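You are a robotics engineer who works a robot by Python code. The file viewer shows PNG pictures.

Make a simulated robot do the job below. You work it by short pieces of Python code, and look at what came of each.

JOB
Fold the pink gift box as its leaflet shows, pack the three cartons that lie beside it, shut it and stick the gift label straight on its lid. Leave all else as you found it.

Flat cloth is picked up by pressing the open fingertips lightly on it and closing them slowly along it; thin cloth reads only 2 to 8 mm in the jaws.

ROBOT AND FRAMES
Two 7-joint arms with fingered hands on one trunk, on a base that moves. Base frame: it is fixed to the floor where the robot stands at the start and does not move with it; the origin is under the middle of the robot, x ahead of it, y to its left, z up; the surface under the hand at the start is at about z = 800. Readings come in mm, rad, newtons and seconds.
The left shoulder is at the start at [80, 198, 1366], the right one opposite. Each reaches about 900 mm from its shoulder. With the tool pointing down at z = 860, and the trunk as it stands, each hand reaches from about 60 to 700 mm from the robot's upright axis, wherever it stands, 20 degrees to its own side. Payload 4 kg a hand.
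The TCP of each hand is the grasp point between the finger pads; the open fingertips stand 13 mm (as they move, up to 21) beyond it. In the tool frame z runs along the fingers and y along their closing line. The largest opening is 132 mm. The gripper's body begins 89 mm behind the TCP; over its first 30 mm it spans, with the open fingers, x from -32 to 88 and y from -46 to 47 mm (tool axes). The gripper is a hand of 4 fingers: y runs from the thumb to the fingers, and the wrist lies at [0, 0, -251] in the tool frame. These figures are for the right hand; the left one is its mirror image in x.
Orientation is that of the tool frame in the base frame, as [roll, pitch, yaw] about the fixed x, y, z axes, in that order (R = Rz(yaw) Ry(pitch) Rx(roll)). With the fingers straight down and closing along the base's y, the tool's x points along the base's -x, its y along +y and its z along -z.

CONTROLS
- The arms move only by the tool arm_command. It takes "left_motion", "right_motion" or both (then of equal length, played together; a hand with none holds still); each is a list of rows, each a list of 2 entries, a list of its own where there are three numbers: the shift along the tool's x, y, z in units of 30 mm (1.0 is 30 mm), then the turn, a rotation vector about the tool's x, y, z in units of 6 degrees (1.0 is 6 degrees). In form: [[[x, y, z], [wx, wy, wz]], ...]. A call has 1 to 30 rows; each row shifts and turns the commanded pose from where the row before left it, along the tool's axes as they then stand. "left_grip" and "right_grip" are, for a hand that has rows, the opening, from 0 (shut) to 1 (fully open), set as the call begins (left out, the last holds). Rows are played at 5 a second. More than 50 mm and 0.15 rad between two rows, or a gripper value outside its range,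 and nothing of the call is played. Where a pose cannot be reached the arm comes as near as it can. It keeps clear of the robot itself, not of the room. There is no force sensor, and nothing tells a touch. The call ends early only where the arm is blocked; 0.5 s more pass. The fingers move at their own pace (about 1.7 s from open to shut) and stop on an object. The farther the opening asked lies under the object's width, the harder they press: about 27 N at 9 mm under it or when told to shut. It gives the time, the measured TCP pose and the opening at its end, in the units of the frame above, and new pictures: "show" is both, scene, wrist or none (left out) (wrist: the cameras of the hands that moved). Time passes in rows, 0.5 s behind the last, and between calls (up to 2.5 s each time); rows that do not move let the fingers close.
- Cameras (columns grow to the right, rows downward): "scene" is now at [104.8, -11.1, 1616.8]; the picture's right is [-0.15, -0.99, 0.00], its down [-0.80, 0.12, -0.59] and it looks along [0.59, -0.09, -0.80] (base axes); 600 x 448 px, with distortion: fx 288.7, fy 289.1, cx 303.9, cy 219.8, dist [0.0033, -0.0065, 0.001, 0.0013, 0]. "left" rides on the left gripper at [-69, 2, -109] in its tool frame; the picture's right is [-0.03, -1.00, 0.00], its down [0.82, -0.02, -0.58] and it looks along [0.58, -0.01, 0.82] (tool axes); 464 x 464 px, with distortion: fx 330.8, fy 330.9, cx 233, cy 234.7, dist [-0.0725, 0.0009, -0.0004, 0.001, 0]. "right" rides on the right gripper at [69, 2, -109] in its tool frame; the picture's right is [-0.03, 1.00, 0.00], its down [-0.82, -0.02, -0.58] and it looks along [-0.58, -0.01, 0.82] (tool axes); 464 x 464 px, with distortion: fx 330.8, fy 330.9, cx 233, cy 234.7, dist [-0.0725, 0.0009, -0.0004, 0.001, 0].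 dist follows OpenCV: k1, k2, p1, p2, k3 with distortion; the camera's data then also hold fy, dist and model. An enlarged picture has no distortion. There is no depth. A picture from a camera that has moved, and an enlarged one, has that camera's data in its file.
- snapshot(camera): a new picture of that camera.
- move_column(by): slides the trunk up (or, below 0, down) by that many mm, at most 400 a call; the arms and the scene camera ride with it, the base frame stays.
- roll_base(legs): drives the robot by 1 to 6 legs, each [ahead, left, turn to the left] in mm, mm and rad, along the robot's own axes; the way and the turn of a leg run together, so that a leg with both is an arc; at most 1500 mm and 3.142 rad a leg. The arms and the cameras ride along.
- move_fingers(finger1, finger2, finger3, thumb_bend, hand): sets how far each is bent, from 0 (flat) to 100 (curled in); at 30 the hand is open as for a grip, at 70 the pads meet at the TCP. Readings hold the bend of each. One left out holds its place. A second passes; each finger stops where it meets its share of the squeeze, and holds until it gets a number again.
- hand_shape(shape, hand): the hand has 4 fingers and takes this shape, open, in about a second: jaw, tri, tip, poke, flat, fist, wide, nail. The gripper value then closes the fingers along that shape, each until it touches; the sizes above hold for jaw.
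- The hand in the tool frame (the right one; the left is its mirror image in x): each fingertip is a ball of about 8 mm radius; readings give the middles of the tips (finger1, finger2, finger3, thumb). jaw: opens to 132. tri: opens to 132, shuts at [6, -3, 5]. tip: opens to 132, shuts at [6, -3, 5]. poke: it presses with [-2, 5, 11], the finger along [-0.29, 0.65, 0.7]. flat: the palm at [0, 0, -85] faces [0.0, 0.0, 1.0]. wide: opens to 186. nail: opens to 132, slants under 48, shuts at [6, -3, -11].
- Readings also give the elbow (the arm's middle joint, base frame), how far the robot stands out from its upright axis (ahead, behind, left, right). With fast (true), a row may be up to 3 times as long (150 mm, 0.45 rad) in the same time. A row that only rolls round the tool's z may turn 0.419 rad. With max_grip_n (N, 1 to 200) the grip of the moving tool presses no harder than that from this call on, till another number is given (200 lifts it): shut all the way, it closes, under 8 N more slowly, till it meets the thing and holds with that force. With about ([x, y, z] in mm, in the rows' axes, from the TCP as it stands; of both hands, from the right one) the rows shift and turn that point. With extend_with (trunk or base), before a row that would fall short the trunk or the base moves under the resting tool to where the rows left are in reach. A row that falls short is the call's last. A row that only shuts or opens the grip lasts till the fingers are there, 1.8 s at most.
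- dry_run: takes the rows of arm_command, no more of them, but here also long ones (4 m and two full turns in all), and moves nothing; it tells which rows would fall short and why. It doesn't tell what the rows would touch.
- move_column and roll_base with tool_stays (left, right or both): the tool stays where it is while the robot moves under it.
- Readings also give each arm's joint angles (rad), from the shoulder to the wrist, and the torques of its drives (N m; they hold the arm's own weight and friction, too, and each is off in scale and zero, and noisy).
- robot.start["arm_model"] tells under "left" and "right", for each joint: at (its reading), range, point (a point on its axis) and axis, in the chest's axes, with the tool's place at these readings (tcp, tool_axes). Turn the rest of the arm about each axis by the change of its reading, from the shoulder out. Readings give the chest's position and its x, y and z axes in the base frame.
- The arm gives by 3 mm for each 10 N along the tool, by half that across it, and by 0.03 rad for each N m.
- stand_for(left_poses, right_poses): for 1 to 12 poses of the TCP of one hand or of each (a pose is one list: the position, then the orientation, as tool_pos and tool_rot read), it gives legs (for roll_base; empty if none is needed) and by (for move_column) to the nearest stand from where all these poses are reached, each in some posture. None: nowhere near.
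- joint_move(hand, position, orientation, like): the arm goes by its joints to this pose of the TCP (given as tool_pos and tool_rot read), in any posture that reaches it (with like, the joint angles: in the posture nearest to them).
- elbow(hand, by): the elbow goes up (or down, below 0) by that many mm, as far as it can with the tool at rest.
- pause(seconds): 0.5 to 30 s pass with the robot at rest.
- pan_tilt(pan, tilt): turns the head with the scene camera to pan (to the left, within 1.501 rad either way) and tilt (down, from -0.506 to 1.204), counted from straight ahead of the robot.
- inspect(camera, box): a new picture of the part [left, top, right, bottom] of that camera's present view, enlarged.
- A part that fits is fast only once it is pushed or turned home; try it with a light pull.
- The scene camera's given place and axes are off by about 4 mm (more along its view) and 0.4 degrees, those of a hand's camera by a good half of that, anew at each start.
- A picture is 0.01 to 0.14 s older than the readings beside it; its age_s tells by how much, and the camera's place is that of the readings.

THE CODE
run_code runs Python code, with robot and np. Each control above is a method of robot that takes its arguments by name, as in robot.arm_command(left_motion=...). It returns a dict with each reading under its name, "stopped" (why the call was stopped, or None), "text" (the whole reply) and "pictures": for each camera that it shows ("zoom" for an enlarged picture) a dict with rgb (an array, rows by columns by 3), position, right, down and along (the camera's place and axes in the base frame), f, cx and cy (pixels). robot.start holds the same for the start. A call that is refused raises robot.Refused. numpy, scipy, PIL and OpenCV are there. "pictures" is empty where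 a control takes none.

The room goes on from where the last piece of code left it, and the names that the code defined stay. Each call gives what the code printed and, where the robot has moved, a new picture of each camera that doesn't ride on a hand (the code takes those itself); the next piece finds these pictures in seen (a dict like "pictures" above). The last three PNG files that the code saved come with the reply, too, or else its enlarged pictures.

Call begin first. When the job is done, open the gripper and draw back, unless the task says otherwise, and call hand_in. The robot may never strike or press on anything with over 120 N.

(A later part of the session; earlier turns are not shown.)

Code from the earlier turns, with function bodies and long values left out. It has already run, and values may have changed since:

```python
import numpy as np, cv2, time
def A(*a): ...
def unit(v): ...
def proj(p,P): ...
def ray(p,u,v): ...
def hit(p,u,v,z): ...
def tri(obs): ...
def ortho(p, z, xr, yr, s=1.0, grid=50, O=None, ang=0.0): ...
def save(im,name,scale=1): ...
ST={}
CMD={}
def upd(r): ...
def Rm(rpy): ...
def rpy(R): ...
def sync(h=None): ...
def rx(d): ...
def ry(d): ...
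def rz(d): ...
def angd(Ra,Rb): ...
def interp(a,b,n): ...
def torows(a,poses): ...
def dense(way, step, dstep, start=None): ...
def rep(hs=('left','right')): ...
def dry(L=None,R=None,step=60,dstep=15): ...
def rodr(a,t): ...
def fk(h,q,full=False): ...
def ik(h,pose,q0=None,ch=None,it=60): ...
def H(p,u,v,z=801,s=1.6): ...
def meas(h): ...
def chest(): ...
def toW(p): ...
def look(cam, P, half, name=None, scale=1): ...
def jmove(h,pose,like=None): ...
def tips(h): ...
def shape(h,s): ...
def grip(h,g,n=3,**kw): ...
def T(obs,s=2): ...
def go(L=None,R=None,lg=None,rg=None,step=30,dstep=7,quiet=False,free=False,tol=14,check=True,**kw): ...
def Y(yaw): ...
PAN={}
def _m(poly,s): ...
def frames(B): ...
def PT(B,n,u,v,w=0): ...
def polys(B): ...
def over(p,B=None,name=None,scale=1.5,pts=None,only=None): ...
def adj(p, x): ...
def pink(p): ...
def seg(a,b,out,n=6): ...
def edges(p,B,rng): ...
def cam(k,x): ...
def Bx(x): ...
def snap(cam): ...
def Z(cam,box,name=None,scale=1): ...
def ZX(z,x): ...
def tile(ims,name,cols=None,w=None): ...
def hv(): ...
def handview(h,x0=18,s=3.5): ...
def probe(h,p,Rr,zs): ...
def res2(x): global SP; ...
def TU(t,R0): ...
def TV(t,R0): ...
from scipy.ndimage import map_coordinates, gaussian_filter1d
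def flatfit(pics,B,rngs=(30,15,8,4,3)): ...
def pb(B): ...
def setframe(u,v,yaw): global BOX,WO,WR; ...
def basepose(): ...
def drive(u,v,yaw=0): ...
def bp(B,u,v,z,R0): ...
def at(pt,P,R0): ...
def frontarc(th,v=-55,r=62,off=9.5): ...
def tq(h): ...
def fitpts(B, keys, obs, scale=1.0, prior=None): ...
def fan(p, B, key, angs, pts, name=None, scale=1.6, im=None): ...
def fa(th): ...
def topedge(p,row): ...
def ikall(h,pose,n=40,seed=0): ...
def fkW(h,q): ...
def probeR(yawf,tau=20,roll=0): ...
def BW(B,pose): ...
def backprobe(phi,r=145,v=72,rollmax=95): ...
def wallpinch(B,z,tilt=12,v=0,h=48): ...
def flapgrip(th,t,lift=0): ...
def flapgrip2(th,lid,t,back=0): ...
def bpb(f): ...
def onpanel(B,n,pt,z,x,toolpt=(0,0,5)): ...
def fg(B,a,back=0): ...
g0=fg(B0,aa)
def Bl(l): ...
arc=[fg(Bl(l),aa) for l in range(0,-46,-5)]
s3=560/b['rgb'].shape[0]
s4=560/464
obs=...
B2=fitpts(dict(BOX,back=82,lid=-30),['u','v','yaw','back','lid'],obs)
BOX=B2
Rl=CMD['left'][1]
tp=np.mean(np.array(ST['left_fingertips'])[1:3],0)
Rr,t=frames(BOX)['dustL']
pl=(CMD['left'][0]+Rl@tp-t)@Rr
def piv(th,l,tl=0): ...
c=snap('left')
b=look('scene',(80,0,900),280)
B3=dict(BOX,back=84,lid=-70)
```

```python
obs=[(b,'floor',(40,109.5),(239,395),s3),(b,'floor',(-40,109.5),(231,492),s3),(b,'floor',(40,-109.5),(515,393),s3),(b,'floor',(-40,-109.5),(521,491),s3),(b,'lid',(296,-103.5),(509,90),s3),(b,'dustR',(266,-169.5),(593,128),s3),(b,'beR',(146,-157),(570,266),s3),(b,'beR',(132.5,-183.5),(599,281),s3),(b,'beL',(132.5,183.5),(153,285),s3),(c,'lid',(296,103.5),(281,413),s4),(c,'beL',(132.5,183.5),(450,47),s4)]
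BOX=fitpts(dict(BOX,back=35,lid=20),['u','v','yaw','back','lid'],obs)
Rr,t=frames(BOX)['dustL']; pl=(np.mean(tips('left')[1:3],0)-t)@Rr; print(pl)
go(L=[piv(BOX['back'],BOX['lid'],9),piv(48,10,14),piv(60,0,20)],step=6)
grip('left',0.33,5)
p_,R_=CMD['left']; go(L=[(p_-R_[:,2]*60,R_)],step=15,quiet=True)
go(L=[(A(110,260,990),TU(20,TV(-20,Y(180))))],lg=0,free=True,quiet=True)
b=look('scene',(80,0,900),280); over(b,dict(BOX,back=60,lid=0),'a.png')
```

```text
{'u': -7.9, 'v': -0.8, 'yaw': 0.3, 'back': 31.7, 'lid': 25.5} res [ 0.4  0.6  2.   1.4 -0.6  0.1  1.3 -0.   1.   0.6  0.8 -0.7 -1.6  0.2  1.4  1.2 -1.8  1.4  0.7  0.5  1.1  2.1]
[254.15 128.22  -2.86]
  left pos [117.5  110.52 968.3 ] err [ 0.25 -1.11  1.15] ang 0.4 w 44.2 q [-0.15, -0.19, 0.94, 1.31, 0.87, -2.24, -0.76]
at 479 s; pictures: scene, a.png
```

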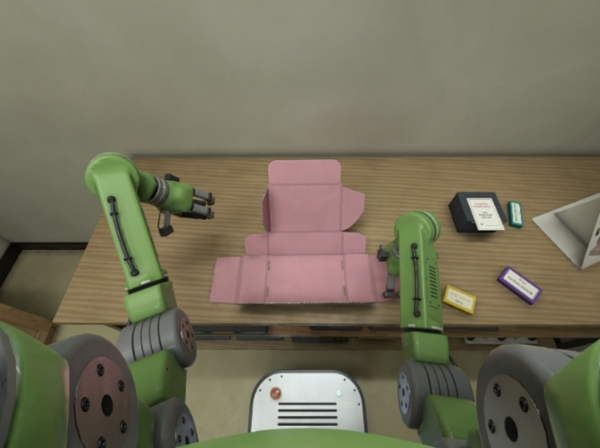

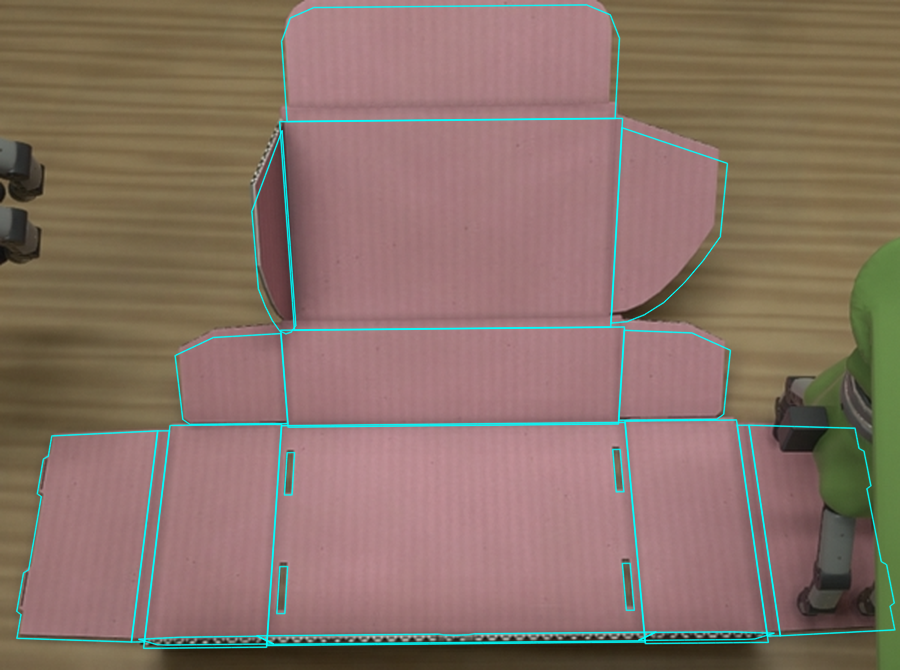

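```python
src=r'''
TH=2.4
SEG={'front':[('front',(-151,12),(-151,110)),('front',(-151,-12),(-151,-110))],
 'back':[('beL',(148.5,116),(146,157)),('beR',(148.5,-116),(146,-157))],
 'lid':[('tuck',(366,-75),(366,75))],'tuck':[('tuck',(366,-75),(366,75))]}
for nm,s in(('L',1),('R',-1)):
    SEG['fe'+nm]=[('fe'+nm,(-148,s*125),(-146,s*157)),('fe'+nm,(-146,s*157),(-132.5,s*183.5))]
    SEG['be'+nm]=[('be'+nm,(148,s*125),(146,s*157)),('be'+nm,(146,s*157),(132.5,s*183.5))]
    SEG['dust'+nm]=[('dust'+nm,(266,s*169.5),(286,s*115)),('dust'+nm,(266,s*169.5),(216,s*169.5))]
def grey(p):
    f=cv2.GaussianBlur(p['rgb'].astype(np.float32),(0,0),0.7); sat=(f.max(-1)-f.min(-1))/(f.max(-1)+25)
    return np.clip(1-sat/0.30,0,1)
def scan(B,key,lo,hi,pics,segs=None,st=0.25):
    segs=segs or SEG[key]; G=[grey(p) for p in pics]; angs=np.arange(lo,hi+1e-6,st); sc=[]
    for a in angs:
        F=frames(dict(B,**{key:a})); P=np.vstack([np.c_[np.linspace(s[1],s[2],40),np.full(40,-TH/2)]@F[s[0]][0].T+F[s[0]][1] for s in segs])
        sc.append(np.mean([map_coordinates(g,proj(p,P).T[::-1],order=1).mean() for p,g in zip(pics,G)]))
    sc=np.array(sc); j=sc.argmax(); m=sc>(sc[j]+np.median(sc))/2; m&=np.abs(angs-angs[j])<4
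    a=float((angs*sc*m).sum()/(sc*m).sum()); print(key,'%.1f'%a,'score %.2f median %.2f'%(sc[j],np.median(sc))); return a
def slotfit(B,pics,rng=6):
    # floor pose from the four slots (dark or wood against pink)
    B=dict(B); Ms=[]
    for p in pics:
        pk,br=pink(p); Ms.append(np.clip(1-cv2.GaussianBlur(pk,(0,0),0.8)/np.percentile(pk,85),0,1))
    loc=np.array([(a*u,s*v,0) for a in(1,-1) for s in(1,-1) for u in np.linspace(25.5,54,10) for v in(108.2,109.5,110.8)],float)
    out=np.array([(a*u,s*v,0) for a in(1,-1) for s in(1,-1) for u in np.linspace(25.5,54,5) for v in(104.5,114.5)]+[(a*u,s*v,0) for a in(1,-1) for s in(1,-1) for u in(20,21.5,22.5,57,58,59.5) for v in(109,110)],float)
    def f(y):
        Rr=rz(y[2]); t=A(y[0],y[1],B['z']); return -sum(map_coordinates(m,proj(p,loc@Rr.T+t).T[::-1],order=1).mean()-map_coordinates(m,proj(p,out@Rr.T+t).T[::-1],order=1).mean() for p,m in zip(pics,Ms))
    best=min(((f((B['u']+du,B['v']+dv,B['yaw']+dy)),du,dv,dy) for du in np.arange(-rng,rng+1,3) for dv in np.arange(-rng,rng+1,2) for dy in np.arange(-rng/2,rng/2+.1,1.5)))
    from scipy.optimize import minimize
    y0=A(B['u']+best[1],B['v']+best[2],B['yaw']+best[3])
    s=minimize(f,y0,method='Nelder-Mead',options=dict(initial_simplex=[y0,y0+A(2,0,0),y0+A(0,1,0),y0+A(0,0,.7)],xatol=0.03,fatol=1e-4))
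    B.update(u=s.x[0],v=s.x[1],yaw=s.x[2]); print('pose',s.x,'score %.2f'%(-s.fun/len(pics))); return B
def top(): return look('scene',(BOX['u']+10,BOX['v'],840),205)
'''
open('h12.py','w').write(src); exec(src)
BOX.update(back=53,lid=0); b=top(); BOX=slotfit(BOX,[b]); scan(BOX,'front',65,100,[b]); scan(BOX,'back',40,70,[b])
go(L=[backprobe(44,158,200)],free=True,quiet=True)
go(L=[backprobe(44,158,78)],step=15,quiet=True)
go(L=[bpb(f) for f in list(range(50,116,6))+[120]],step=10,quiet=True)
upd(robot.pause(seconds=1.5))
b0=top(); scan(BOX,'back',100,135,[b0])
go(L=[bpb(f) for f in (108,96,84,74)],step=12,quiet=True)
go(L=[backprobe(74,143,200)],step=20,quiet=True)
b=top(); BOX=slotfit(BOX,[b]); BOX['back']=scan(BOX,'back',75,105,[b]); over(b,BOX,'a.png')
```

```text
pose [-6.39 -0.61  0.32] score 0.83
front 75.0 score 0.79 median 0.24
back 54.4 score 0.32 median 0.24
back 119.2 score 0.73 median 0.47
pose [-6.44 -0.61  0.36] score 0.72
back 82.7 score 0.38 median 0.08
at 497 s; pictures: scene, a.png
```

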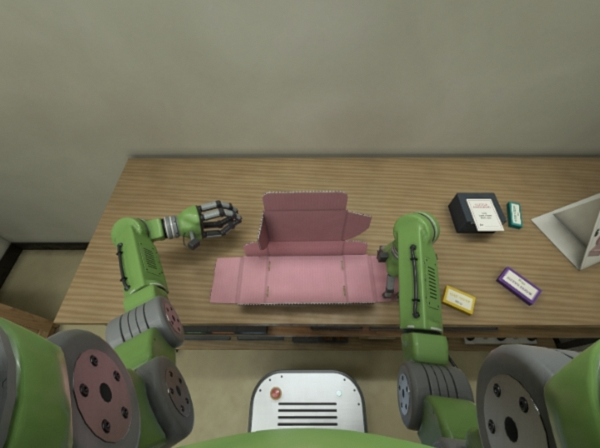

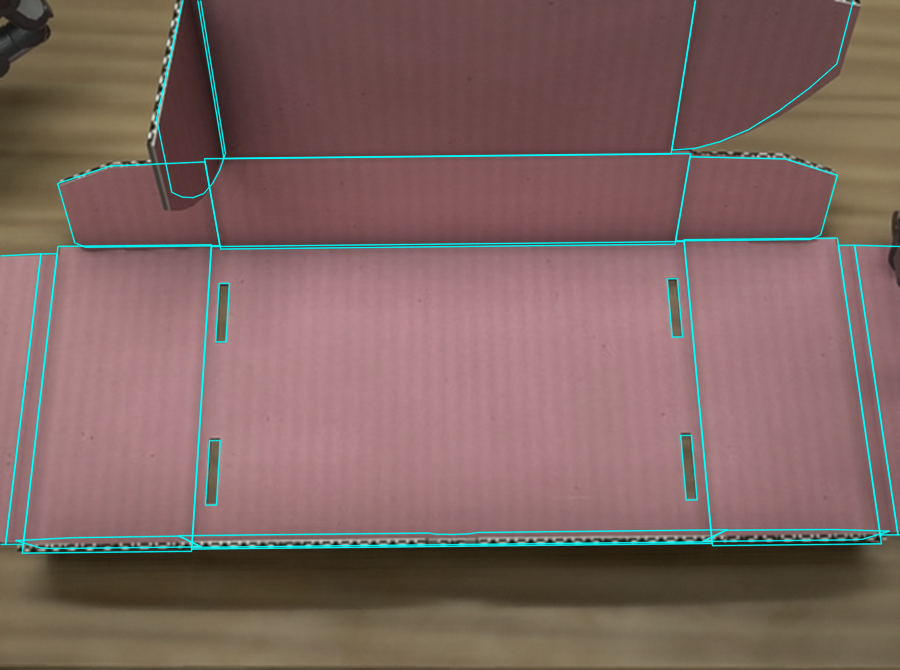

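```python
def pushback(f,hold=1.0):
    go(L=[backprobe(72,143,200),backprobe(72,143,78)],step=20,quiet=True)
    go(L=[bpb(k) for k in list(range(78,116,6))+[f-2,f]],step=10,quiet=True)
    upd(robot.pause(seconds=hold))
    b0=top(); scan(BOX,'back',105,135,[b0])
    go(L=[bpb(k) for k in (108,96,84,74)],step=12,quiet=True)
    go(L=[backprobe(74,143,200)],step=20,quiet=True)
    b=top(); BOX.update(slotfit(BOX,[b],3)); BOX['back']=scan(BOX,'back',75,105,[b]); return b
b=pushback(122)
```

```text
back 121.5 score 0.71 median 0.51
pose [-6.45 -0.48  0.34] score 0.71
back 90.3 score 0.40 median 0.06
at 509 s; pictures: scene, 636_zoom.png, 642_zoom.png
```

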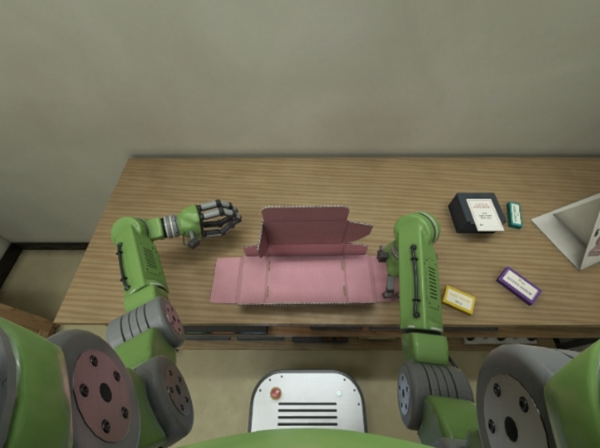

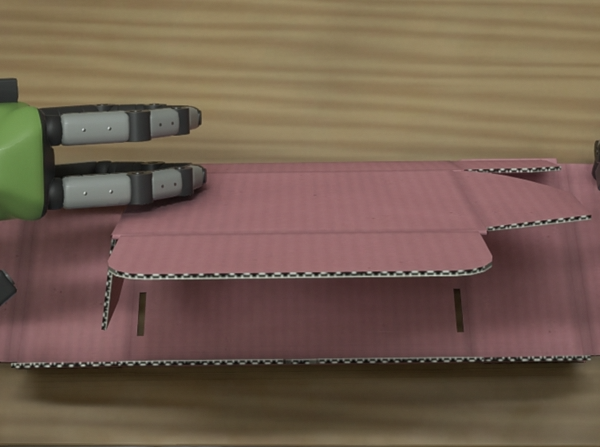

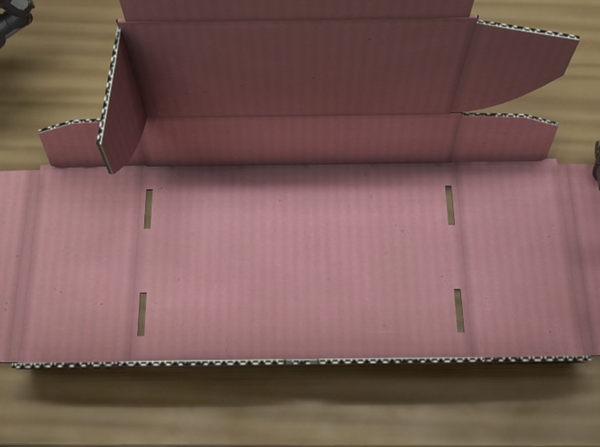

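```python
BOX['front']=75
b=look('scene',(50,0,950),250); BOX['lid']=scan(BOX,'lid',-8,10,[b])
shape('left','nail')
go(L=[(A(20,290,960),TV(-25,Y(150))),(A(-80,220,930),Y(90))],lg=0.36,quiet=True)
ballL=np.mean(ST['left_fingertips'][:2],0); print(ballL)
def faL(th,up=0): p=at(ballL,frontarc(th,-50),Y(90)); return (p[0]+A(0,0,up),p[1])
go(L=[faL(66,50)],free=True); go(L=[faL(66)],step=15,free=True)
def pushfront(f,hold=1.0):
    go(L=[faL(k) for k in list(range(76,116,10))+[f-3,f]],step=8,quiet=True)
    upd(robot.pause(seconds=hold))
    c0=snap('left'); scan(BOX,'front',105,135,[c0],segs=[('front',(-151,-12),(-151,-110))])
    go(L=[faL(k) for k in (105,90,76)],step=8,quiet=True)
    c=snap('left'); b=top(); scan(BOX,'front',75,105,[c],segs=[('front',(-151,-12),(-151,-110))]); return c,b
c,b=pushfront(119)
BOX=slotfit(BOX,[b]); BOX['front']=scan(BOX,'front',75,105,[b])
tile([over(c,BOX),over(b,BOX)],'a.png',w=560)
```

```text
lid 5.6 score 0.78 median 0.00
left nail 123.1 [32.0, 32.0, 31.0, 33.0] [[-17.6, 70.2, 6.6], [18.6, 70.9, 6.7], [17.4, -70.7, 7.0], [-18.1, -71.1, 6.5]]
[  0.15  32.25 -11.15]
  left pos [-82.81 -51.44 893.6 ] err [ 0.17 -0.45  0.87] ang 0.4 w 48.7 q [-0.77, -0.32, 0.81, 1.42, 0.98, -2.49, -1.39]
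  left pos [-81.91 -52.91 842.9 ] err [ 1.06 -1.93  0.17] ang 0.1 w 48.2 q [-0.77, -0.26, 0.64, 1.42, 0.82, -2.27, -1.55]
front 117.5 score 0.58 median 0.05
front 84.9 score 0.56 median 0.12
pose [-5.12 -0.7   0.19] score 0.50
front 82.6 score 0.20 median 0.10
at 524 s; pictures: scene, a.png
```

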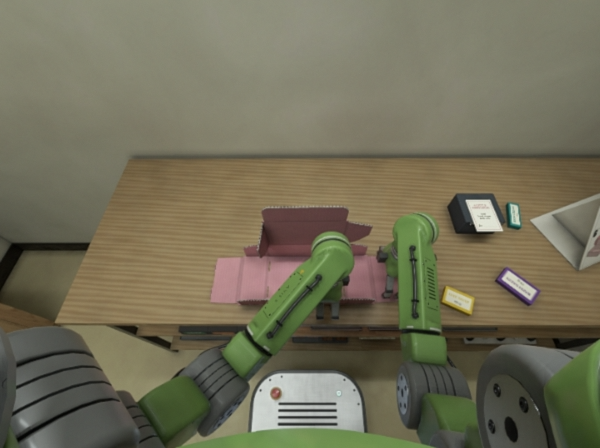

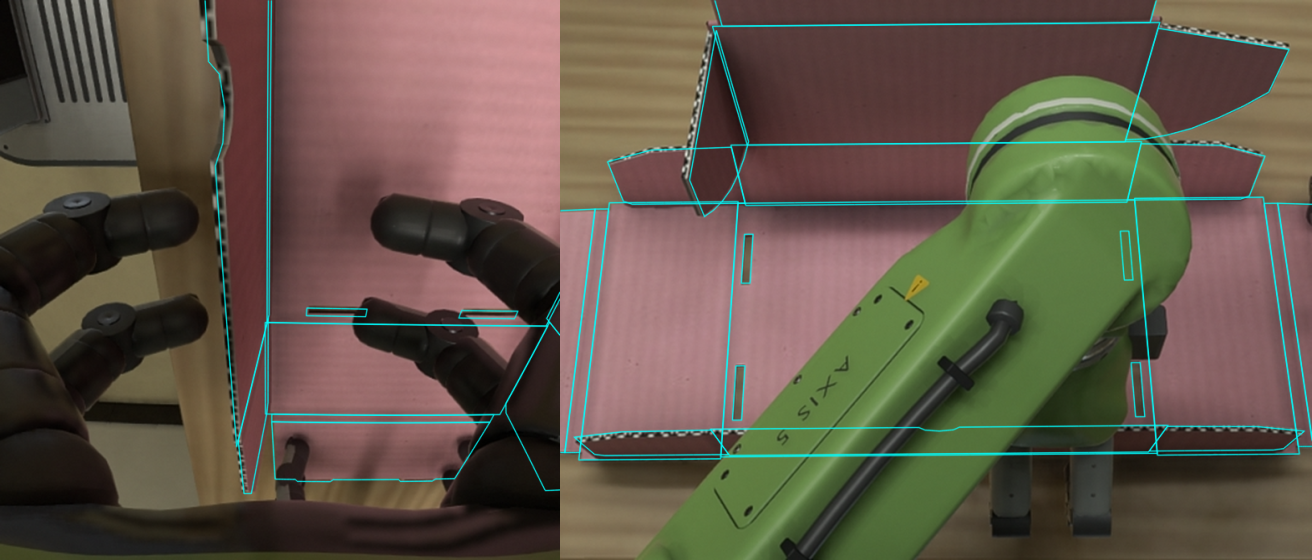

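```python
c,b=pushfront(119.5)
go(L=[faL(76,55)],quiet=True); go(L=[(A(-20,260,950),Y(120))],free=True,quiet=True)
b=top(); BOX=slotfit(BOX,[b],3); BOX['front']=scan(BOX,'front',75,105,[b]); BOX['back']=scan(BOX,'back',75,105,[b]); over(b,BOX,'a.png',1.3)
```

```text
front 118.9 score 0.57 median 0.12
front 87.6 score 0.54 median 0.11
pose [-6.37 -0.78  0.12] score 0.69
front 86.7 score 0.77 median 0.24
back 80.9 score 0.32 median 0.08
at 533 s; pictures: scene, a.png
```

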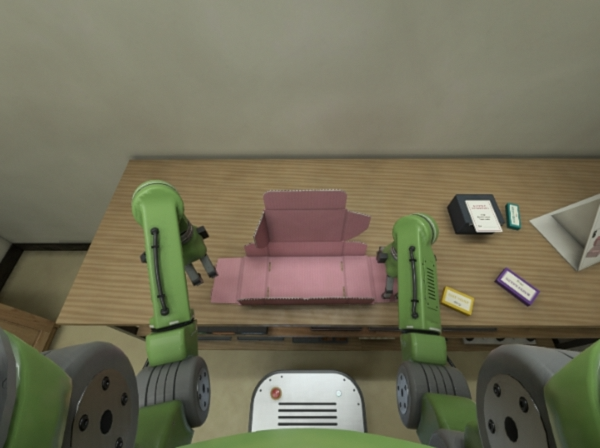

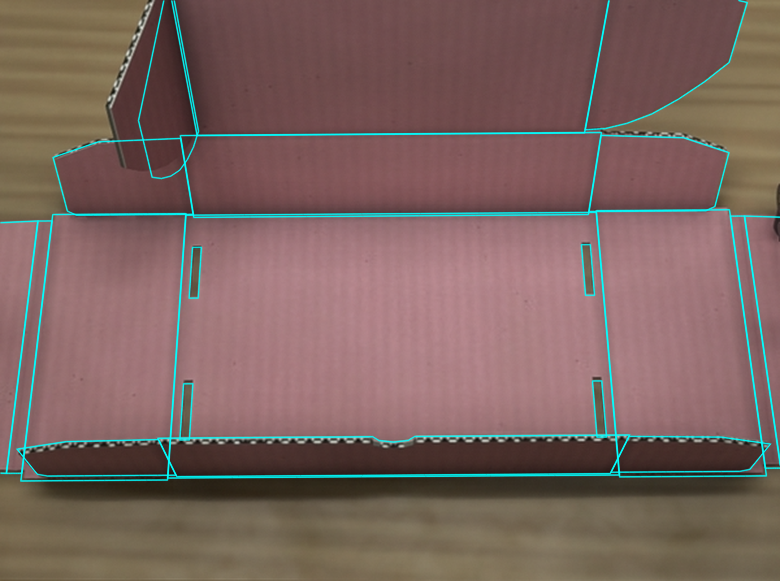

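```python
src=r'''
FJ={'jaw':np.array([[5,5,36,-41,20,-11],[25,5,50,-45,38,-13],[47,5,59,-50,55,-16],[74,5,62,-52,71,-18],[102,-12,68,-58,90,-32]],float),
    'nail':np.array([[5,-11,48,-45,27,-16],[14.5,-11,54,-47,36.5,-17.5],[27.5,-11,60,-52,49,-19],[32,-11,61,-52,53,-19],[40.5,1.5,61,-51,52.5,-18],[47,5,59,-50,55,-16],[74,5,62,-52,71,-18]],float)}
def handsph(h,g=None,shp=None):
    shp=shp or ST[h+'_shape']; T_=FJ['nail' if shp=='nail' else 'jaw']; m=1 if h=='right' else -1; S=[]; N=[]
    for i,(sx,sy) in enumerate(((1,1),(-1,1),(-1,-1),(1,-1))):
        y=abs(ST[h+'_fingertips'][i][1]) if g is None else max(5,8+66*g)
        k=[np.interp(y,T_[:,0],T_[:,j]) for j in range(6)]; x=18*sx*m
        P=[A(x,30*sy,-91),A(x,k[2]*sy,k[3]),A(x,k[4]*sy,k[5]),A(x,k[0]*sy,k[1])]
        for a,b,r,n,nm in((0,1,10,6,'prox'),(1,2,9,5,'mid'),(2,3,8,4,'tip')):
            for p in np.linspace(P[a],P[b],n): S.append(np.r_[p,r]); N.append(nm+str(i))
    for x in(-20,0,20):
        for y in(-31,-10,10,31):
            for z in(-103,-123): S.append(A(x,y,z,16)); N.append('body')
    for z,r in((-150,34),(-180,36),(-215,45),(-251,55)): S.append(A(0,0,z,r)); N.append('wrist')
    for p in((45,0,-135,10),(60,0,-128,10),(74,0,-117,17)): S.append(A(p[0]*m,p[1],p[2],p[3])); N.append('cam')
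    for p in((-48,0,-135,17),(-48,0,-155,17)): S.append(A(p[0]*m,p[1],p[2],p[3])); N.append('box')
    return np.array(S),N
def pdist(P,poly):
    a=poly[None,:,:]; b=np.roll(poly,-1,0)[None]; q=P[:,None,:2]; d=b-a
    t=np.clip(((q-a)*d).sum(-1)/(d*d).sum(-1),0,1); e=np.linalg.norm(q-a-t[...,None]*d,axis=-1).min(1)
    cond=((a[...,1]>q[...,1])!=(b[...,1]>q[...,1]))&(q[...,0]<d[...,0]*(q[...,1]-a[...,1])/(d[...,1]+1e-12)+a[...,0])
    e=np.where(cond.sum(1)%2==1,0,e); return np.hypot(e,P[:,2]+1.2)-1.2
def clear(h,poses,B=None,g=None,shp=None,thr=6,start=True,arm=True,pr=True):
    poses=[poses] if isinstance(poses,tuple) else list(poses)
    Bs=B if isinstance(B,list) else None
    if Bs is None:
        d=dense({h:poses},10,5,None if start else {h:poses[0]})[h]; Bs=[B or BOX]*len(d)
    else: d=poses
    S,N=handsph(h,g,shp); out={}; q=np.array(ST[h+'_joint angles']); c,Rc=chest(); lastB=None
    for i,(ps,Bi) in enumerate(zip(d,Bs)):
        if Bi is not lastB: F=frames(Bi); lastB=Bi
        P=S[:,:3]@ps[1].T+ps[0]; r=S[:,3]; NN=N
        if arm:
            q,e=ik(h,ps,q,it=8); pts=fk(h,q,True)[2]@Rc.T+c
            fa_=np.linspace(pts[5],pts[3],7)[1:]; P=np.vstack([P,fa_]); r=np.r_[r,[50]*6]; NN=N+['forearm']*6
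        for n in list(PAN)+['table']:
            dd=(P[:,2]-799.7 if n=='table' else pdist((P-F[n][1])@F[n][0],np.array(PAN[n][3],float)))-r; j=dd.argmin()
            if dd[j]<thr and (n not in out or dd[j]<out[n][0]): out[n]=(round(float(dd[j]),1),NN[j],'%d/%d'%(i+1,len(d)))
    if pr: print('clear',h,out)
    return out
def safe(L=None,R=None,allow=(),B=None,**kw):
    for h,w,g in(('left',L,kw.get('lg')),('right',R,kw.get('rg'))):
        if w is None: continue
        for gg in ({None,g}):
            o=clear(h,w,B,gg,thr=3,pr=False); o={k:v for k,v in o.items() if k not in allow}
            if o: raise RuntimeError('would touch: %s %s'%(h,o))
    return go(L=L,R=R,**kw)
'''
open('h13.py','w').write(src); exec(src)
BOX['dustL']=scan(BOX,'dustL',40,85,[b])
b=look('scene',(50,0,950),250); BOX['lid']=scan(BOX,'lid',-8,10,[b]); BOX['dustL']=scan(BOX,'dustL',40,85,[b]); over(b,BOX,'a.png',1.3)
print(clear('left',[(A(20,290,960),TV(-25,Y(150))),(A(110,260,990),TU(20,TV(-20,Y(180)))),backprobe(70,143,200),backprobe(70,143,78)],g=0,shp='jaw'))
```

```text
dustL 67.2 score 0.47 median 0.03
lid 4.7 score 0.69 median 0.00
dustL 67.6 score 0.55 median 0.04
clear left {'lid': (4.4, 'prox3', '45/45'), 'dustL': (4.1, 'cam', '45/45')}
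{'lid': (4.4, 'prox3', '45/45'), 'dustL': (4.1, 'cam', '45/45')}
at 533 s; pictures: a.png
```

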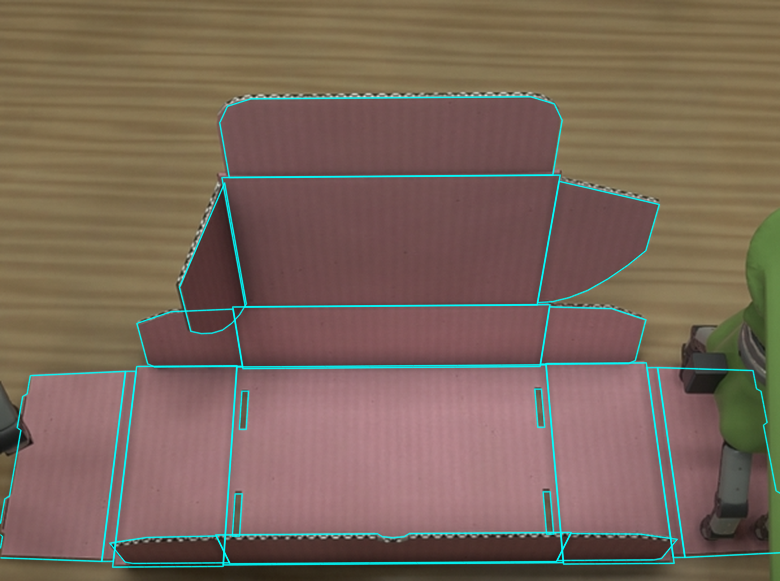

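```python
safe(L=[(A(-90,220,950),Y(90)),faL(72,60)],free=True,quiet=True)
safe(L=[faL(72)],step=15,quiet=True)
c,b=pushfront(120)
safe(L=[faL(76,60),(A(-90,220,950),Y(90))],quiet=True,allow=['front'])
shape('left','jaw')
safe(L=[(A(-20,330,970),TV(-25,Y(150))),(A(110,290,990),TU(20,TV(-20,Y(180))))],lg=0,quiet=True,free=True)
def bpb(f): return backprobe(f,160-(f-35)*0.4,83,125)
def pushback(f,hold=1.0):
    safe(L=[backprobe(70,143,220),backprobe(70,143,83)],step=20,quiet=True,allow=['lid','dustL'])
    go(L=[bpb(k) for k in list(range(78,116,6))+[f-2,f]],step=10,quiet=True)
    upd(robot.pause(seconds=hold))
    b0=top(); scan(BOX,'back',105,135,[b0])
    go(L=[bpb(k) for k in (108,96,84,74)],step=12,quiet=True)
    go(L=[backprobe(74,143,220)],step=20,quiet=True)
    b=top(); BOX.update(slotfit(BOX,[b],3)); BOX['back']=scan(BOX,'back',75,105,[b]); return b
b=pushback(121); BOX['front']=scan(BOX,'front',75,105,[b]); over(b,BOX,'a.png',1.3)
```

```text
front 119.5 score 0.53 median 0.12
front 90.2 score 0.54 median 0.09
left jaw 125.7 [31.0, 30.0, 30.0, 33.0] [[-17.9, 72.6, 5.9], [17.8, 73.5, 5.0], [18.2, -73.4, 5.0], [-17.5, -72.2, 5.2]]
left hand would fall short: row 1, 2, 3, 4, 5, 6, 7, 8, 9, 10 (row 1: the arm would meet the robot's body; short by 10.0 mm and 0.087 rad; another posture of the arm reaches the last pose; with extend_with the robot looks for a place from which the rows are in reach)
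Traceback (most recent call last):
  File "code83", line 7, in <module>
    safe(L=[(A(-20,330,970),TV(-25,Y(150))),(A(110,290,990),TU(20,TV(-20,Y(180))))],lg=0,quiet=True,free=True)
    ~~~~^^^^^^^^^^^^^^^^^^^^^^^^^^^^^^^^^^^^^^^^^^^^^^^^^^^^^^^^^^^^^^^^^^^^^^^^^^^^^^^^^^^^^^^^^^^^^^^^^^^^^^
RuntimeError: dry run fails (15 rows)
at 548 s; pictures: scene, 693_zoom.png
```

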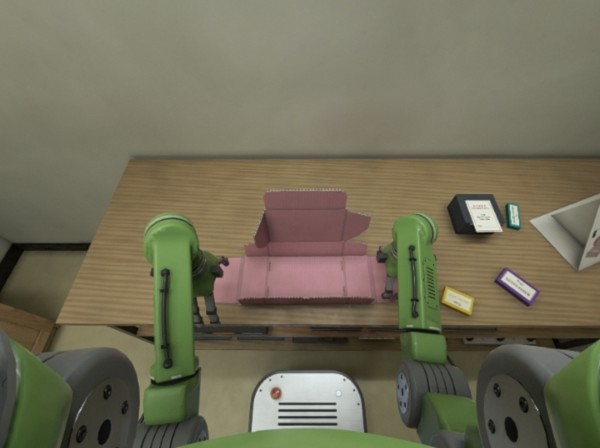

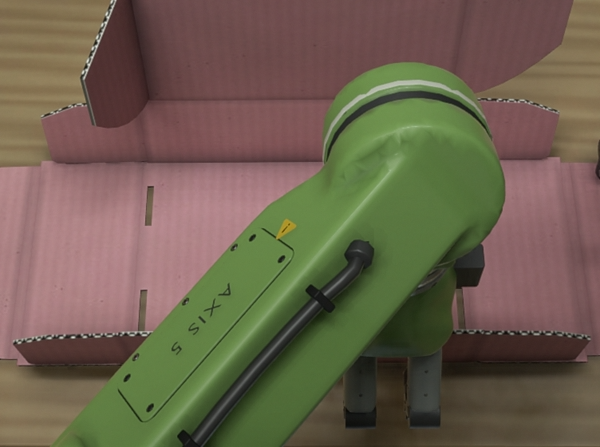

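```python
grip('left',0,8); BOX['front']=89.5
safe(L=[(A(40,235,950),Y(110)),(A(110,290,990),TU(20,TV(-20,Y(180))))],lg=0,quiet=True,free=True)
def bpb(f): return backprobe(f,160-(f-35)*0.4,83,125)
def pushback(f,hold=1.0):
    safe(L=[backprobe(70,143,220),backprobe(70,143,83)],step=20,quiet=True,allow=['lid','dustL'])
    go(L=[bpb(k) for k in list(range(78,116,6))+[f-2,f]],step=10,quiet=True)
    upd(robot.pause(seconds=hold))
    b0=top(); scan(BOX,'back',105,135,[b0])
    go(L=[bpb(k) for k in (108,96,84,74)],step=12,quiet=True)
    go(L=[backprobe(74,143,220)],step=20,quiet=True)
    b=top(); BOX.update(slotfit(BOX,[b],3)); BOX['back']=scan(BOX,'back',75,105,[b]); return b
b=pushback(121); BOX['front']=scan(BOX,'front',75,105,[b]); over(b,BOX,'a.png',1.3)
```

```text
back 120.9 score 0.71 median 0.52
pose [-6.04 -0.76  0.11] score 0.73
back 93.3 score 0.41 median 0.06
front 87.9 score 0.78 median 0.25
at 572 s; pictures: scene, a.png
```

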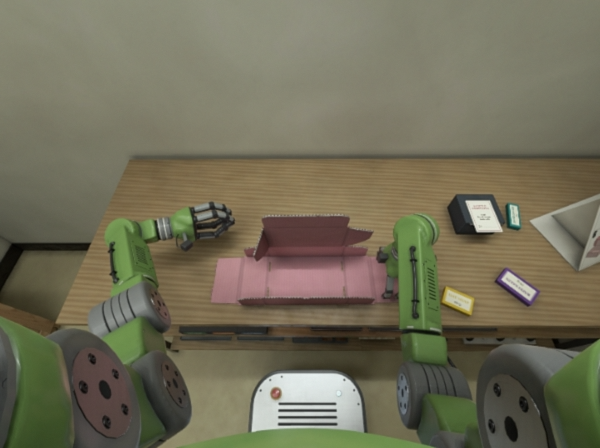

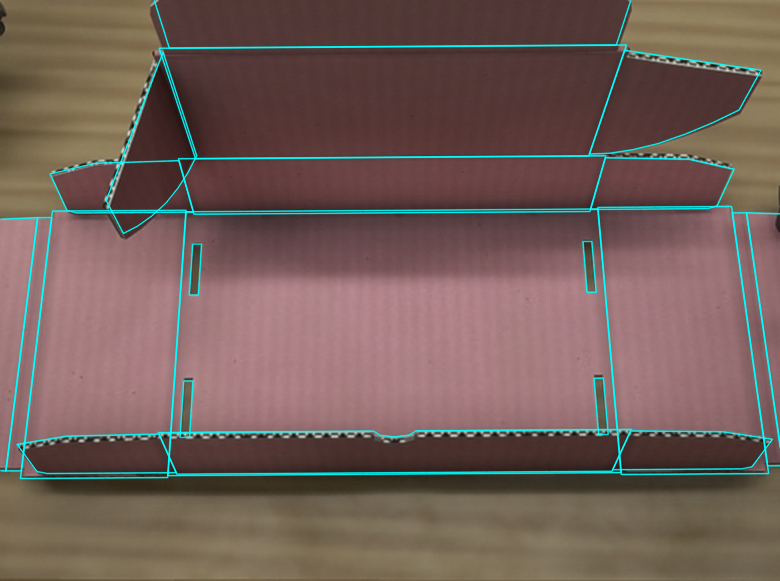

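```python
src=r'''
def touch(h,B,n,pt,R_,side=-1,gap=0,toolpt=(0,0,5),g=0,shp='jaw',only=None):
    # pose with the tool point over pt of panel n, shifted along the normal until the hand just touches (side -1: outer face)
    Rr,t=frames(B)[n]; S,N=handsph(h,g,shp); poly=np.array(PAN[n][3],float); nrm=Rr[:,2]*side
    if only: k=[i for i,x in enumerate(N) if x.startswith(only)]; S=S[k]
    p0=Rr@A(pt[0],pt[1],-1.2)+t-R_@np.array(toolpt,float); d=90.0
    for i in range(60):
        c=(pdist((S[:,:3]@R_.T+p0+nrm*d-t)@Rr,poly)-S[:,3]).min()-gap
        if abs(c)<0.05 or d<-20: break
        d-=c
    return (p0+nrm*d,R_)
def sideR(s,yawf,tau):
    z=rz(s*yawf)@A(0,-s*np.cos(np.radians(tau)),-np.sin(np.radians(tau))); return rz(BOX['yaw'])@ZX(z,(0,0,-s))
'''
open('h14.py','w').write(src); exec(src)
def earway(h,n,angs,Rf,d=52,hz=40):
    s=1 if n[-1]=='L' else -1; a=1 if n[0]=='b' else -1; W_=[];Bs=[]
    for th in angs:
        B=dict(BOX,**{n:th}); W_.append(touch(h,B,n,(a*(75+hz),s*(112.5+d)),Rf(th))); Bs.append(B)
    return W_,Bs
Rf=lambda th: sideR(1,np.interp(th,[0,60,120],[12,5,0]),20)
W_,Bs=earway('left','beL',list(range(-12,121,11)),Rf)
print(np.array([w[0] for w in W_])); clear('left',W_,Bs)
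pre=[(W_[0][0]+A(10,70,50),W_[0][1]),W_[0]]
clear('left',pre); print(dry(L=pre+W_[1:]))
```

```text
[[132.05 155.58 846.61]
 [109.33 167.8  845.32]
 [ 89.67 173.62 844.2 ]
 [ 74.17 175.54 843.32]
 [ 59.57 174.01 842.48]
 [ 45.36 168.53 841.67]
 [ 34.91 162.23 841.07]
 [ 26.68 155.04 840.59]
 [ 19.95 146.   840.21]
 [ 15.2  135.45 839.93]
 [ 12.59 125.59 839.78]
 [ 11.43 116.6  839.71]
 [ 11.93 107.11 839.73]]
clear left {'beL': (0.3, 'tip3', '10/13')}
clear left {}
every row is in reach
left fingertips at the last pose, as now bent (base frame): [[750.0, 383.0, 855.0], [755.0, 394.0, 821.0], [747.0, 397.0, 821.0], [742.0, 387.0, 856.0]]
at 572 s; pictures: scene
```

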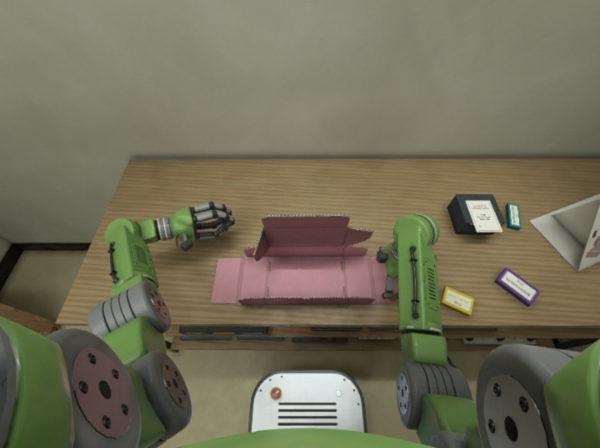

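```python
safe(L=pre,step=20,free=True)
go(L=W_[1:7],step=8,quiet=True)
c0=snap('left')
go(L=W_[7:],step=8); upd(robot.pause(seconds=1))
c1=snap('left')
go(L=[(W_[-1][0]+A(0,25,0),W_[-1][1]),(W_[-1][0]+A(0,90,20),W_[-1][1])],step=10,quiet=True)
c=snap('left'); b=top(); BOX=slotfit(BOX,[b]); BOX['back']=scan(BOX,'back',80,100,[b],segs=SEG['back'][1:]); BOX['beL']=scan(BOX,'beL',60,115,[c,b])
tile([over(c1,dict(BOX,beL=120)),over(c,BOX),over(b,BOX)],'a.png',w=480)
```

```text
left pos [132.53 156.43 845.8 ] err [ 0.48  0.85 -0.81] ang 0.2 w 0.0 q [0.42, 0.38, 0.46, 0.22, 1.78, -1.92, 0.07]
  left pos [ 11.44 107.75 841.3 ] err [-0.49  0.64  1.57] ang 0.0 w 0.0 q [0.4, -0.14, 0.88, 0.41, 1.86, -2.2, 0.23]
pose [-11.07  -1.15   1.16] score 0.71
back 87.7 score 0.41 median 0.04
beL 84.6 score 0.43 median 0.11
at 585 s; pictures: scene, a.png
```

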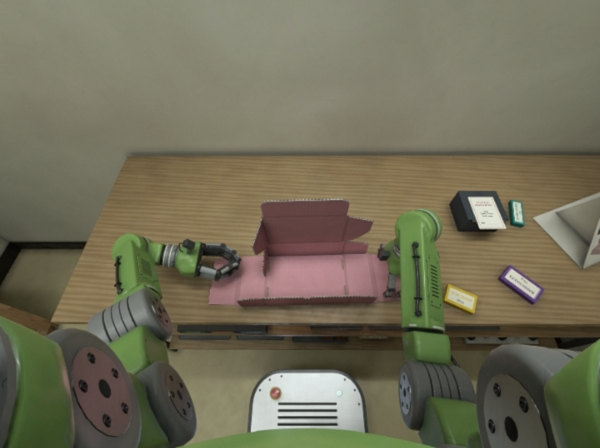

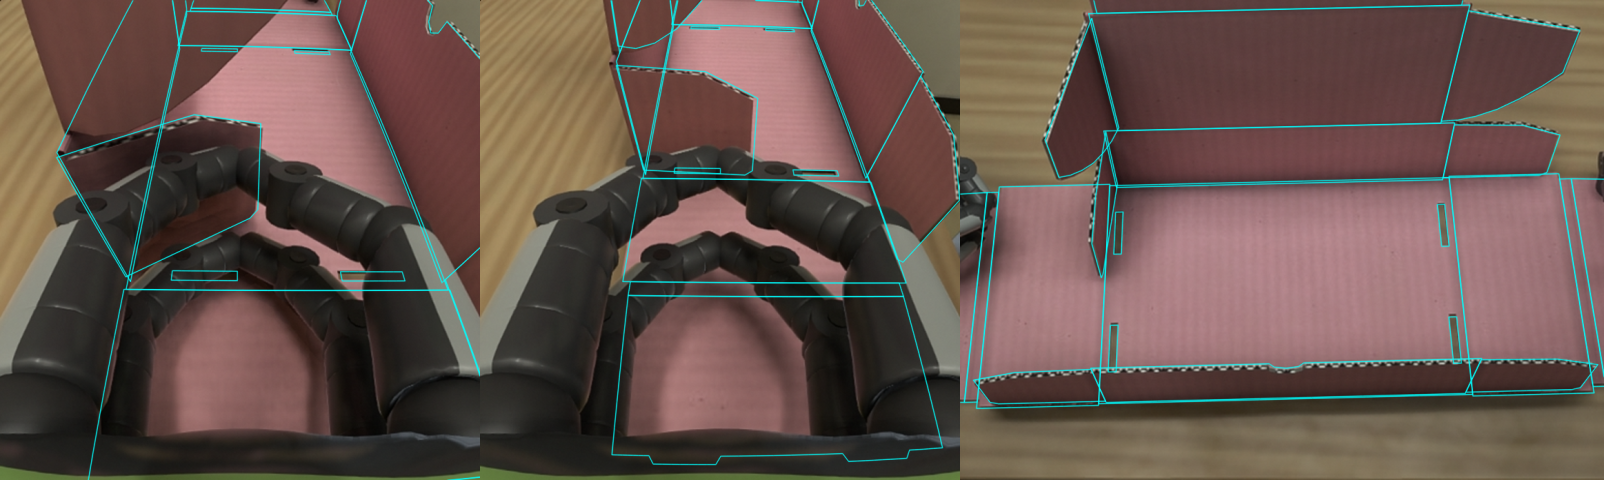

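```python
W_,Bs=earway('left','beL',[80,95,105,115,123],Rf)
go(L=[(W_[0][0]+A(0,25,0),W_[0][1])]+W_,step=10,quiet=True); upd(robot.pause(seconds=1))
go(L=[(W_[-1][0]+A(0,25,0),W_[-1][1]),(W_[-1][0]+A(0,90,20),W_[-1][1])],step=10,quiet=True)
c=snap('left'); b=top(); BOX=slotfit(BOX,[b],3); BOX['back']=scan(BOX,'back',80,100,[b],segs=SEG['back'][1:]); BOX['beL']=scan(BOX,'beL',60,115,[c,b])
over(b,BOX,'a.png',1.0)
for nm,Rf2 in(('side',lambda th: sideR(1,0,25)),('vert',lambda th: rz(BOX['yaw'])@Y(180-max(th,0)*0.9))):
    W_,Bs=earway('left','feL',list(range(-12,122,11)),Rf2,hz=42)
    print(nm); clear('left',W_,Bs)
    pre=[(A(-20,260,930),W_[0][1]),(W_[0][0]+A(0,20,80),W_[0][1]),W_[0]]
    clear('left',pre); print(dry(L=pre+W_[1:]).split('\n')[0])
```

```text
pose [-10.89  -1.2    1.11] score 0.72
back 86.9 score 0.42 median 0.04
beL 89.8 score 0.44 median 0.11
side
clear left {'feL': (0.1, 'tip0', '10/13'), 'beL': (0.1, 'mid0', '13/13')}
clear left {}
left hand would fall short: row 4, 5 (row 4: the arm would meet the robot's body; short by 3.0 mm and 0.0 rad; another posture of the arm reaches the last pose; with extend_with the robot looks for a place from which the rows are in reach)
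vert
clear left {'feL': (-0.3, 'mid2', '2/13'), 'dustL': (-15.5, 'body', '13/13'), 'beL': (-0.8, 'mid2', '12/13')}
clear left {}
every row is in reach
at 592 s; pictures: scene, a.png
```

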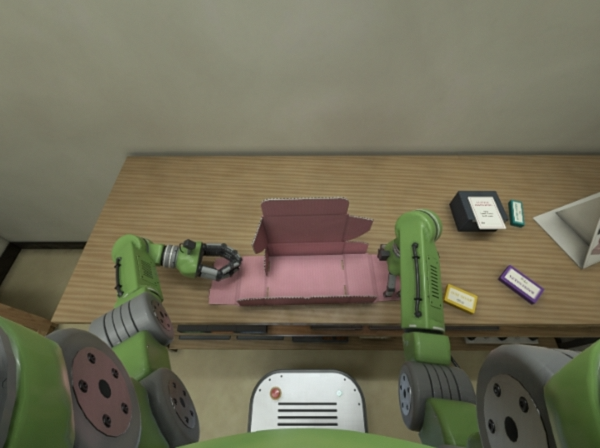

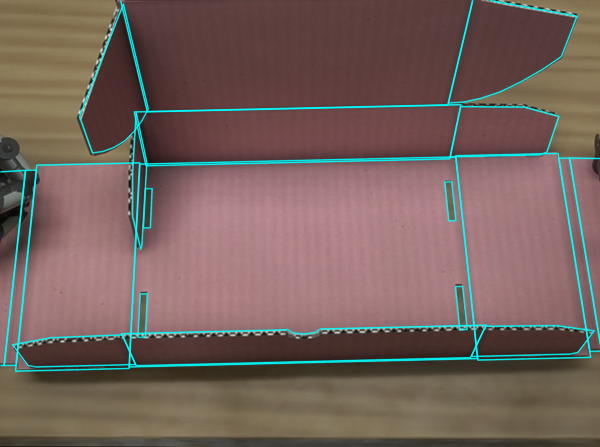

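```python
Rf2=lambda th: sideR(1,np.interp(th,[0,60,120],[-12,-5,5]),27)
W_,Bs=earway('left','feL',list(range(-12,122,11))+[126],Rf2,hz=42)
clear('left',W_,Bs); print(W_[0][0])
R0=W_[0][1]
pre=[(A(-20,215,860),R0),(A(W_[0][0][0],215,855),R0),W_[0]]
print(dry(L=pre+W_[1:]).split('\n')[0])
safe(L=pre,step=20)
go(L=W_[1:],step=8); upd(robot.pause(seconds=1.5))
c1=snap('left')
go(L=[(W_[-1][0]+A(0,25,0),W_[-1][1]),(W_[-1][0]+A(0,90,20),W_[-1][1])],step=10,quiet=True)
c=snap('left'); b=top(); BOX=slotfit(BOX,[b]); BOX['front']=scan(BOX,'front',80,100,[b]); BOX['feL']=scan(BOX,'feL',60,115,[c,b]); BOX['beL']=scan(BOX,'beL',60,115,[c,b])
tile([over(c1,dict(BOX,feL=124)),over(b,BOX)],'a.png',w=480)
```

```text
clear left {'feL': (0.1, 'tip0', '10/14'), 'beL': (0.2, 'mid0', '13/14')}
[-157.25  151.62  842.89]
left hand would fall short: row 6 (row 6: the arm would meet the robot's body; short by 12.0 mm and 0.0 rad; another posture of the arm reaches the last pose; with extend_with the robot looks for a place from which the rows are in reach)
left hand would fall short: row 13 (row 13: the arm would meet the robot's body; short by 12.0 mm and 0.0 rad; another posture of the arm reaches the last pose; with extend_with the robot looks for a place from which the rows are in reach)
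Traceback (most recent call last):
  File "code88", line 8, in <module>
    safe(L=pre,step=20)
    ~~~~^^^^^^^^^^^^^^^
RuntimeError: dry run fails (13 rows)
at 592 s; pictures: scene
```

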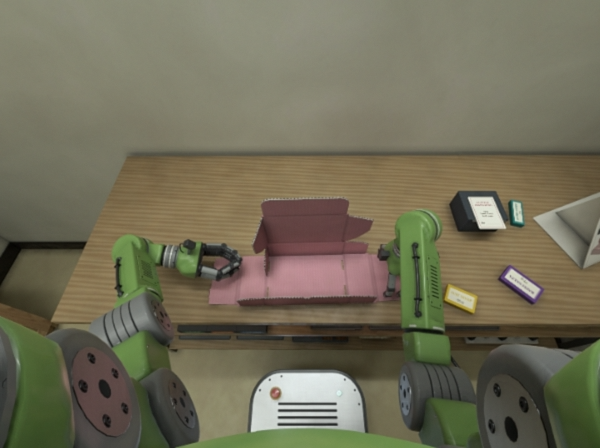

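```python
safe(L=(A(20,230,865),R0),quiet=True)
keep=CMD['right']
r=upd(robot.roll_base(legs=[[-55,0,0]],tool_stays='right')); upd(robot.pause(seconds=1)); print(r['stopped'],basepose()); sync('left'); rep(); print(tq('right'))
b=top(); BOX=slotfit(BOX,[b]); over(b,BOX,'a.png',1.0)
```

```text
None (np.float64(-471.70519812641504), np.float64(-1.791202515474377), np.float64(-0.098793984914753))
  left pos [-31.94 228.76 865.3 ] err [0. 0. 0.] ang 0.0 w 0.0 q [0.56, 0.25, 0.76, 0.16, 1.85, -2.6, 0.31]
  right pos [   0.59 -239.16  816.  ] err [ 4.26 -0.37 11.5 ] ang 0.5 w 98.1 q [0.1, -0.22, 0.81, 1.11, 0.72, -2.09, -2.53]
[-0.05  8.08 10.07  5.64]
pose [-9.7  -1.19  1.18] score 0.69
at 595 s; pictures: scene, a.png
```

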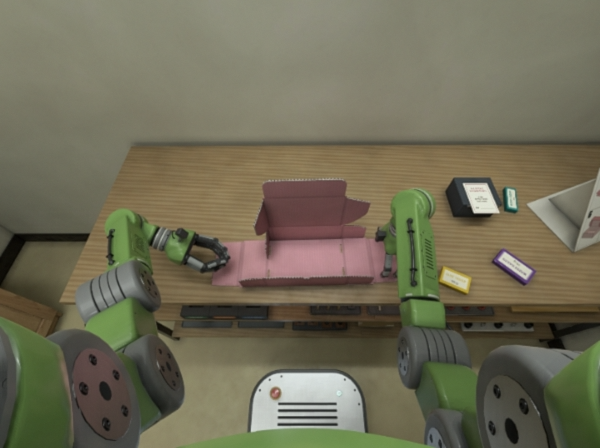

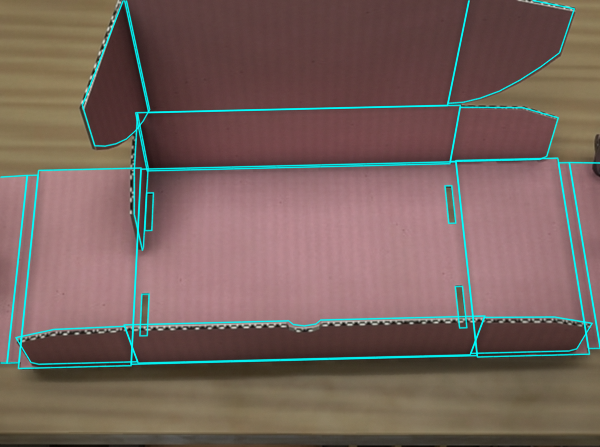

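```python
sync('right'); CMD['right']=(CMD['right'][0]+A(0,0,-2),CMD['right'][1])
go(R=(CMD['right'][0]+A(0,0,-8),CMD['right'][1]),step=4); print(tq('right'))
Rf2=lambda th: sideR(1,np.interp(th,[0,60,120],[0,0,5]),27)
W_,Bs=earway('left','feL',list(range(-10,122,11))+[125],Rf2,hz=42)
R0=W_[0][1]
pre=[(A(W_[0][0][0],220,855),R0),W_[0]]
safe(L=pre,step=20,free=True)
go(L=W_[1:],step=8); upd(robot.pause(seconds=1.5))
c1=snap('left')
go(L=[(W_[-1][0]+A(0,25,0),W_[-1][1]),(W_[-1][0]+A(0,90,20),W_[-1][1])],step=10,quiet=True)
c=snap('left'); b=top(); BOX=slotfit(BOX,[b]); BOX['front']=scan(BOX,'front',80,100,[b]); BOX['feL']=scan(BOX,'feL',60,115,[c,b]); BOX['beL']=scan(BOX,'beL',60,115,[c,b])
tile([over(c1,dict(BOX,feL=124)),over(b,BOX)],'a.png',w=480)
```

```text
right pos [   1.75 -240.21  815.9 ] err [ 1.16 -1.05  9.9 ] ang 0.3 w 98.4 q [0.1, -0.2, 0.8, 1.1, 0.71, -2.09, -2.53]
[0.44 2.16 3.91 1.44]
  left pos [-140.15  158.38  844.6 ] err [-2.27  0.93  0.99] ang 0.4 w 0.0 q [0.64, -0.6, 1.26, 0.56, 1.82, -2.45, 0.31]
  left pos [-34.66 104.03 846.9 ] err [-0.17  1.83 -0.55] ang 0.2 w 0.0 q [0.37, -0.37, 1.09, 0.56, 1.72, -2.03, 0.29]
pose [ 8.17 -5.95  3.03] score 0.17
front 98.3 score 0.18 median 0.14
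feL 113.9 score 0.17 median 0.16
beL 86.6 score 0.21 median 0.19
at 609 s; pictures: scene, a.png
```

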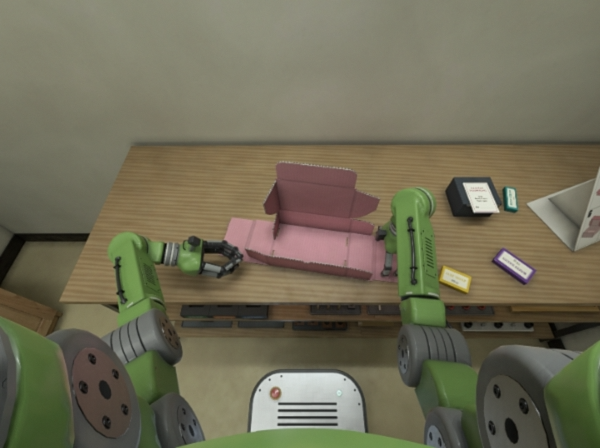

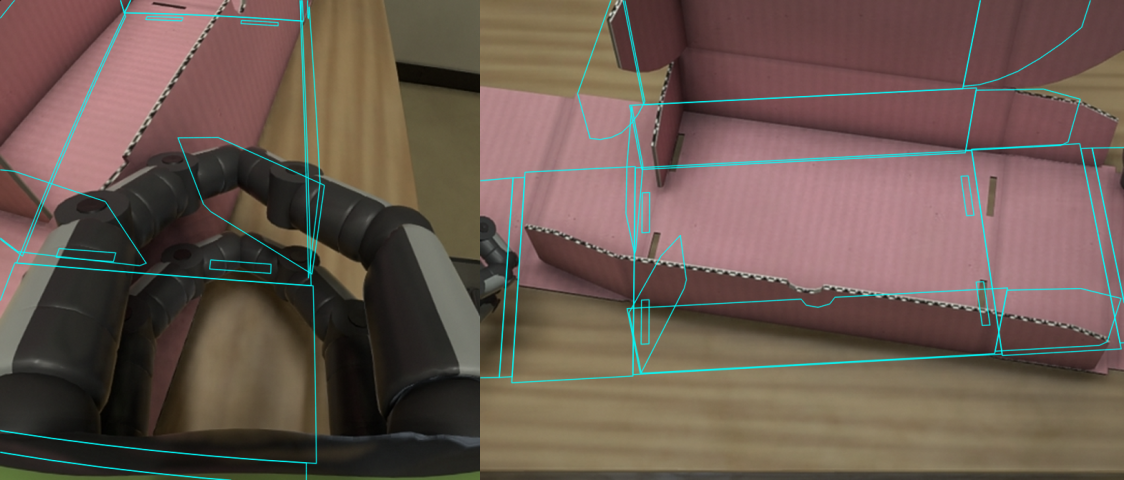

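```python
s5=480/448
BOX.update(front=88,feL=0,beL=90)
BOX=fitpts(BOX,['u','v','yaw'],[(b,'floor',(40,109.5),(199,152),s5),(b,'floor',(40,-109.5),(512,196),s5)])
safe(L=(A(-20,290,900),R0),quiet=True)
go(R=(A(0,-240,900),Y(90)),step=20,quiet=True); go(R=(A(0,-270,930),Y(90)),quiet=True,free=True)
b=top(); BOX=slotfit(BOX,[b],4); BOX['front']=scan(BOX,'front',75,105,[b]); BOX['feL']=scan(BOX,'feL',-10,40,[b]); BOX['back']=scan(BOX,'back',80,100,[b],segs=SEG['back'][1:]); BOX['beL']=scan(BOX,'beL',60,115,[b])
over(b,BOX,'a.png',1.2)
```

```text
{'u': 31.1, 'v': -16.5, 'yaw': -9.6} res [-0.5 -0.1  0.5  0. ]
pose [ 30.94 -14.88  -9.44] score 0.60
front 87.7 score 0.76 median 0.26
feL 15.1 score 0.66 median 0.28
back 87.1 score 0.42 median 0.04
beL 89.5 score 0.60 median 0.13
at 613 s; pictures: scene, a.png
```

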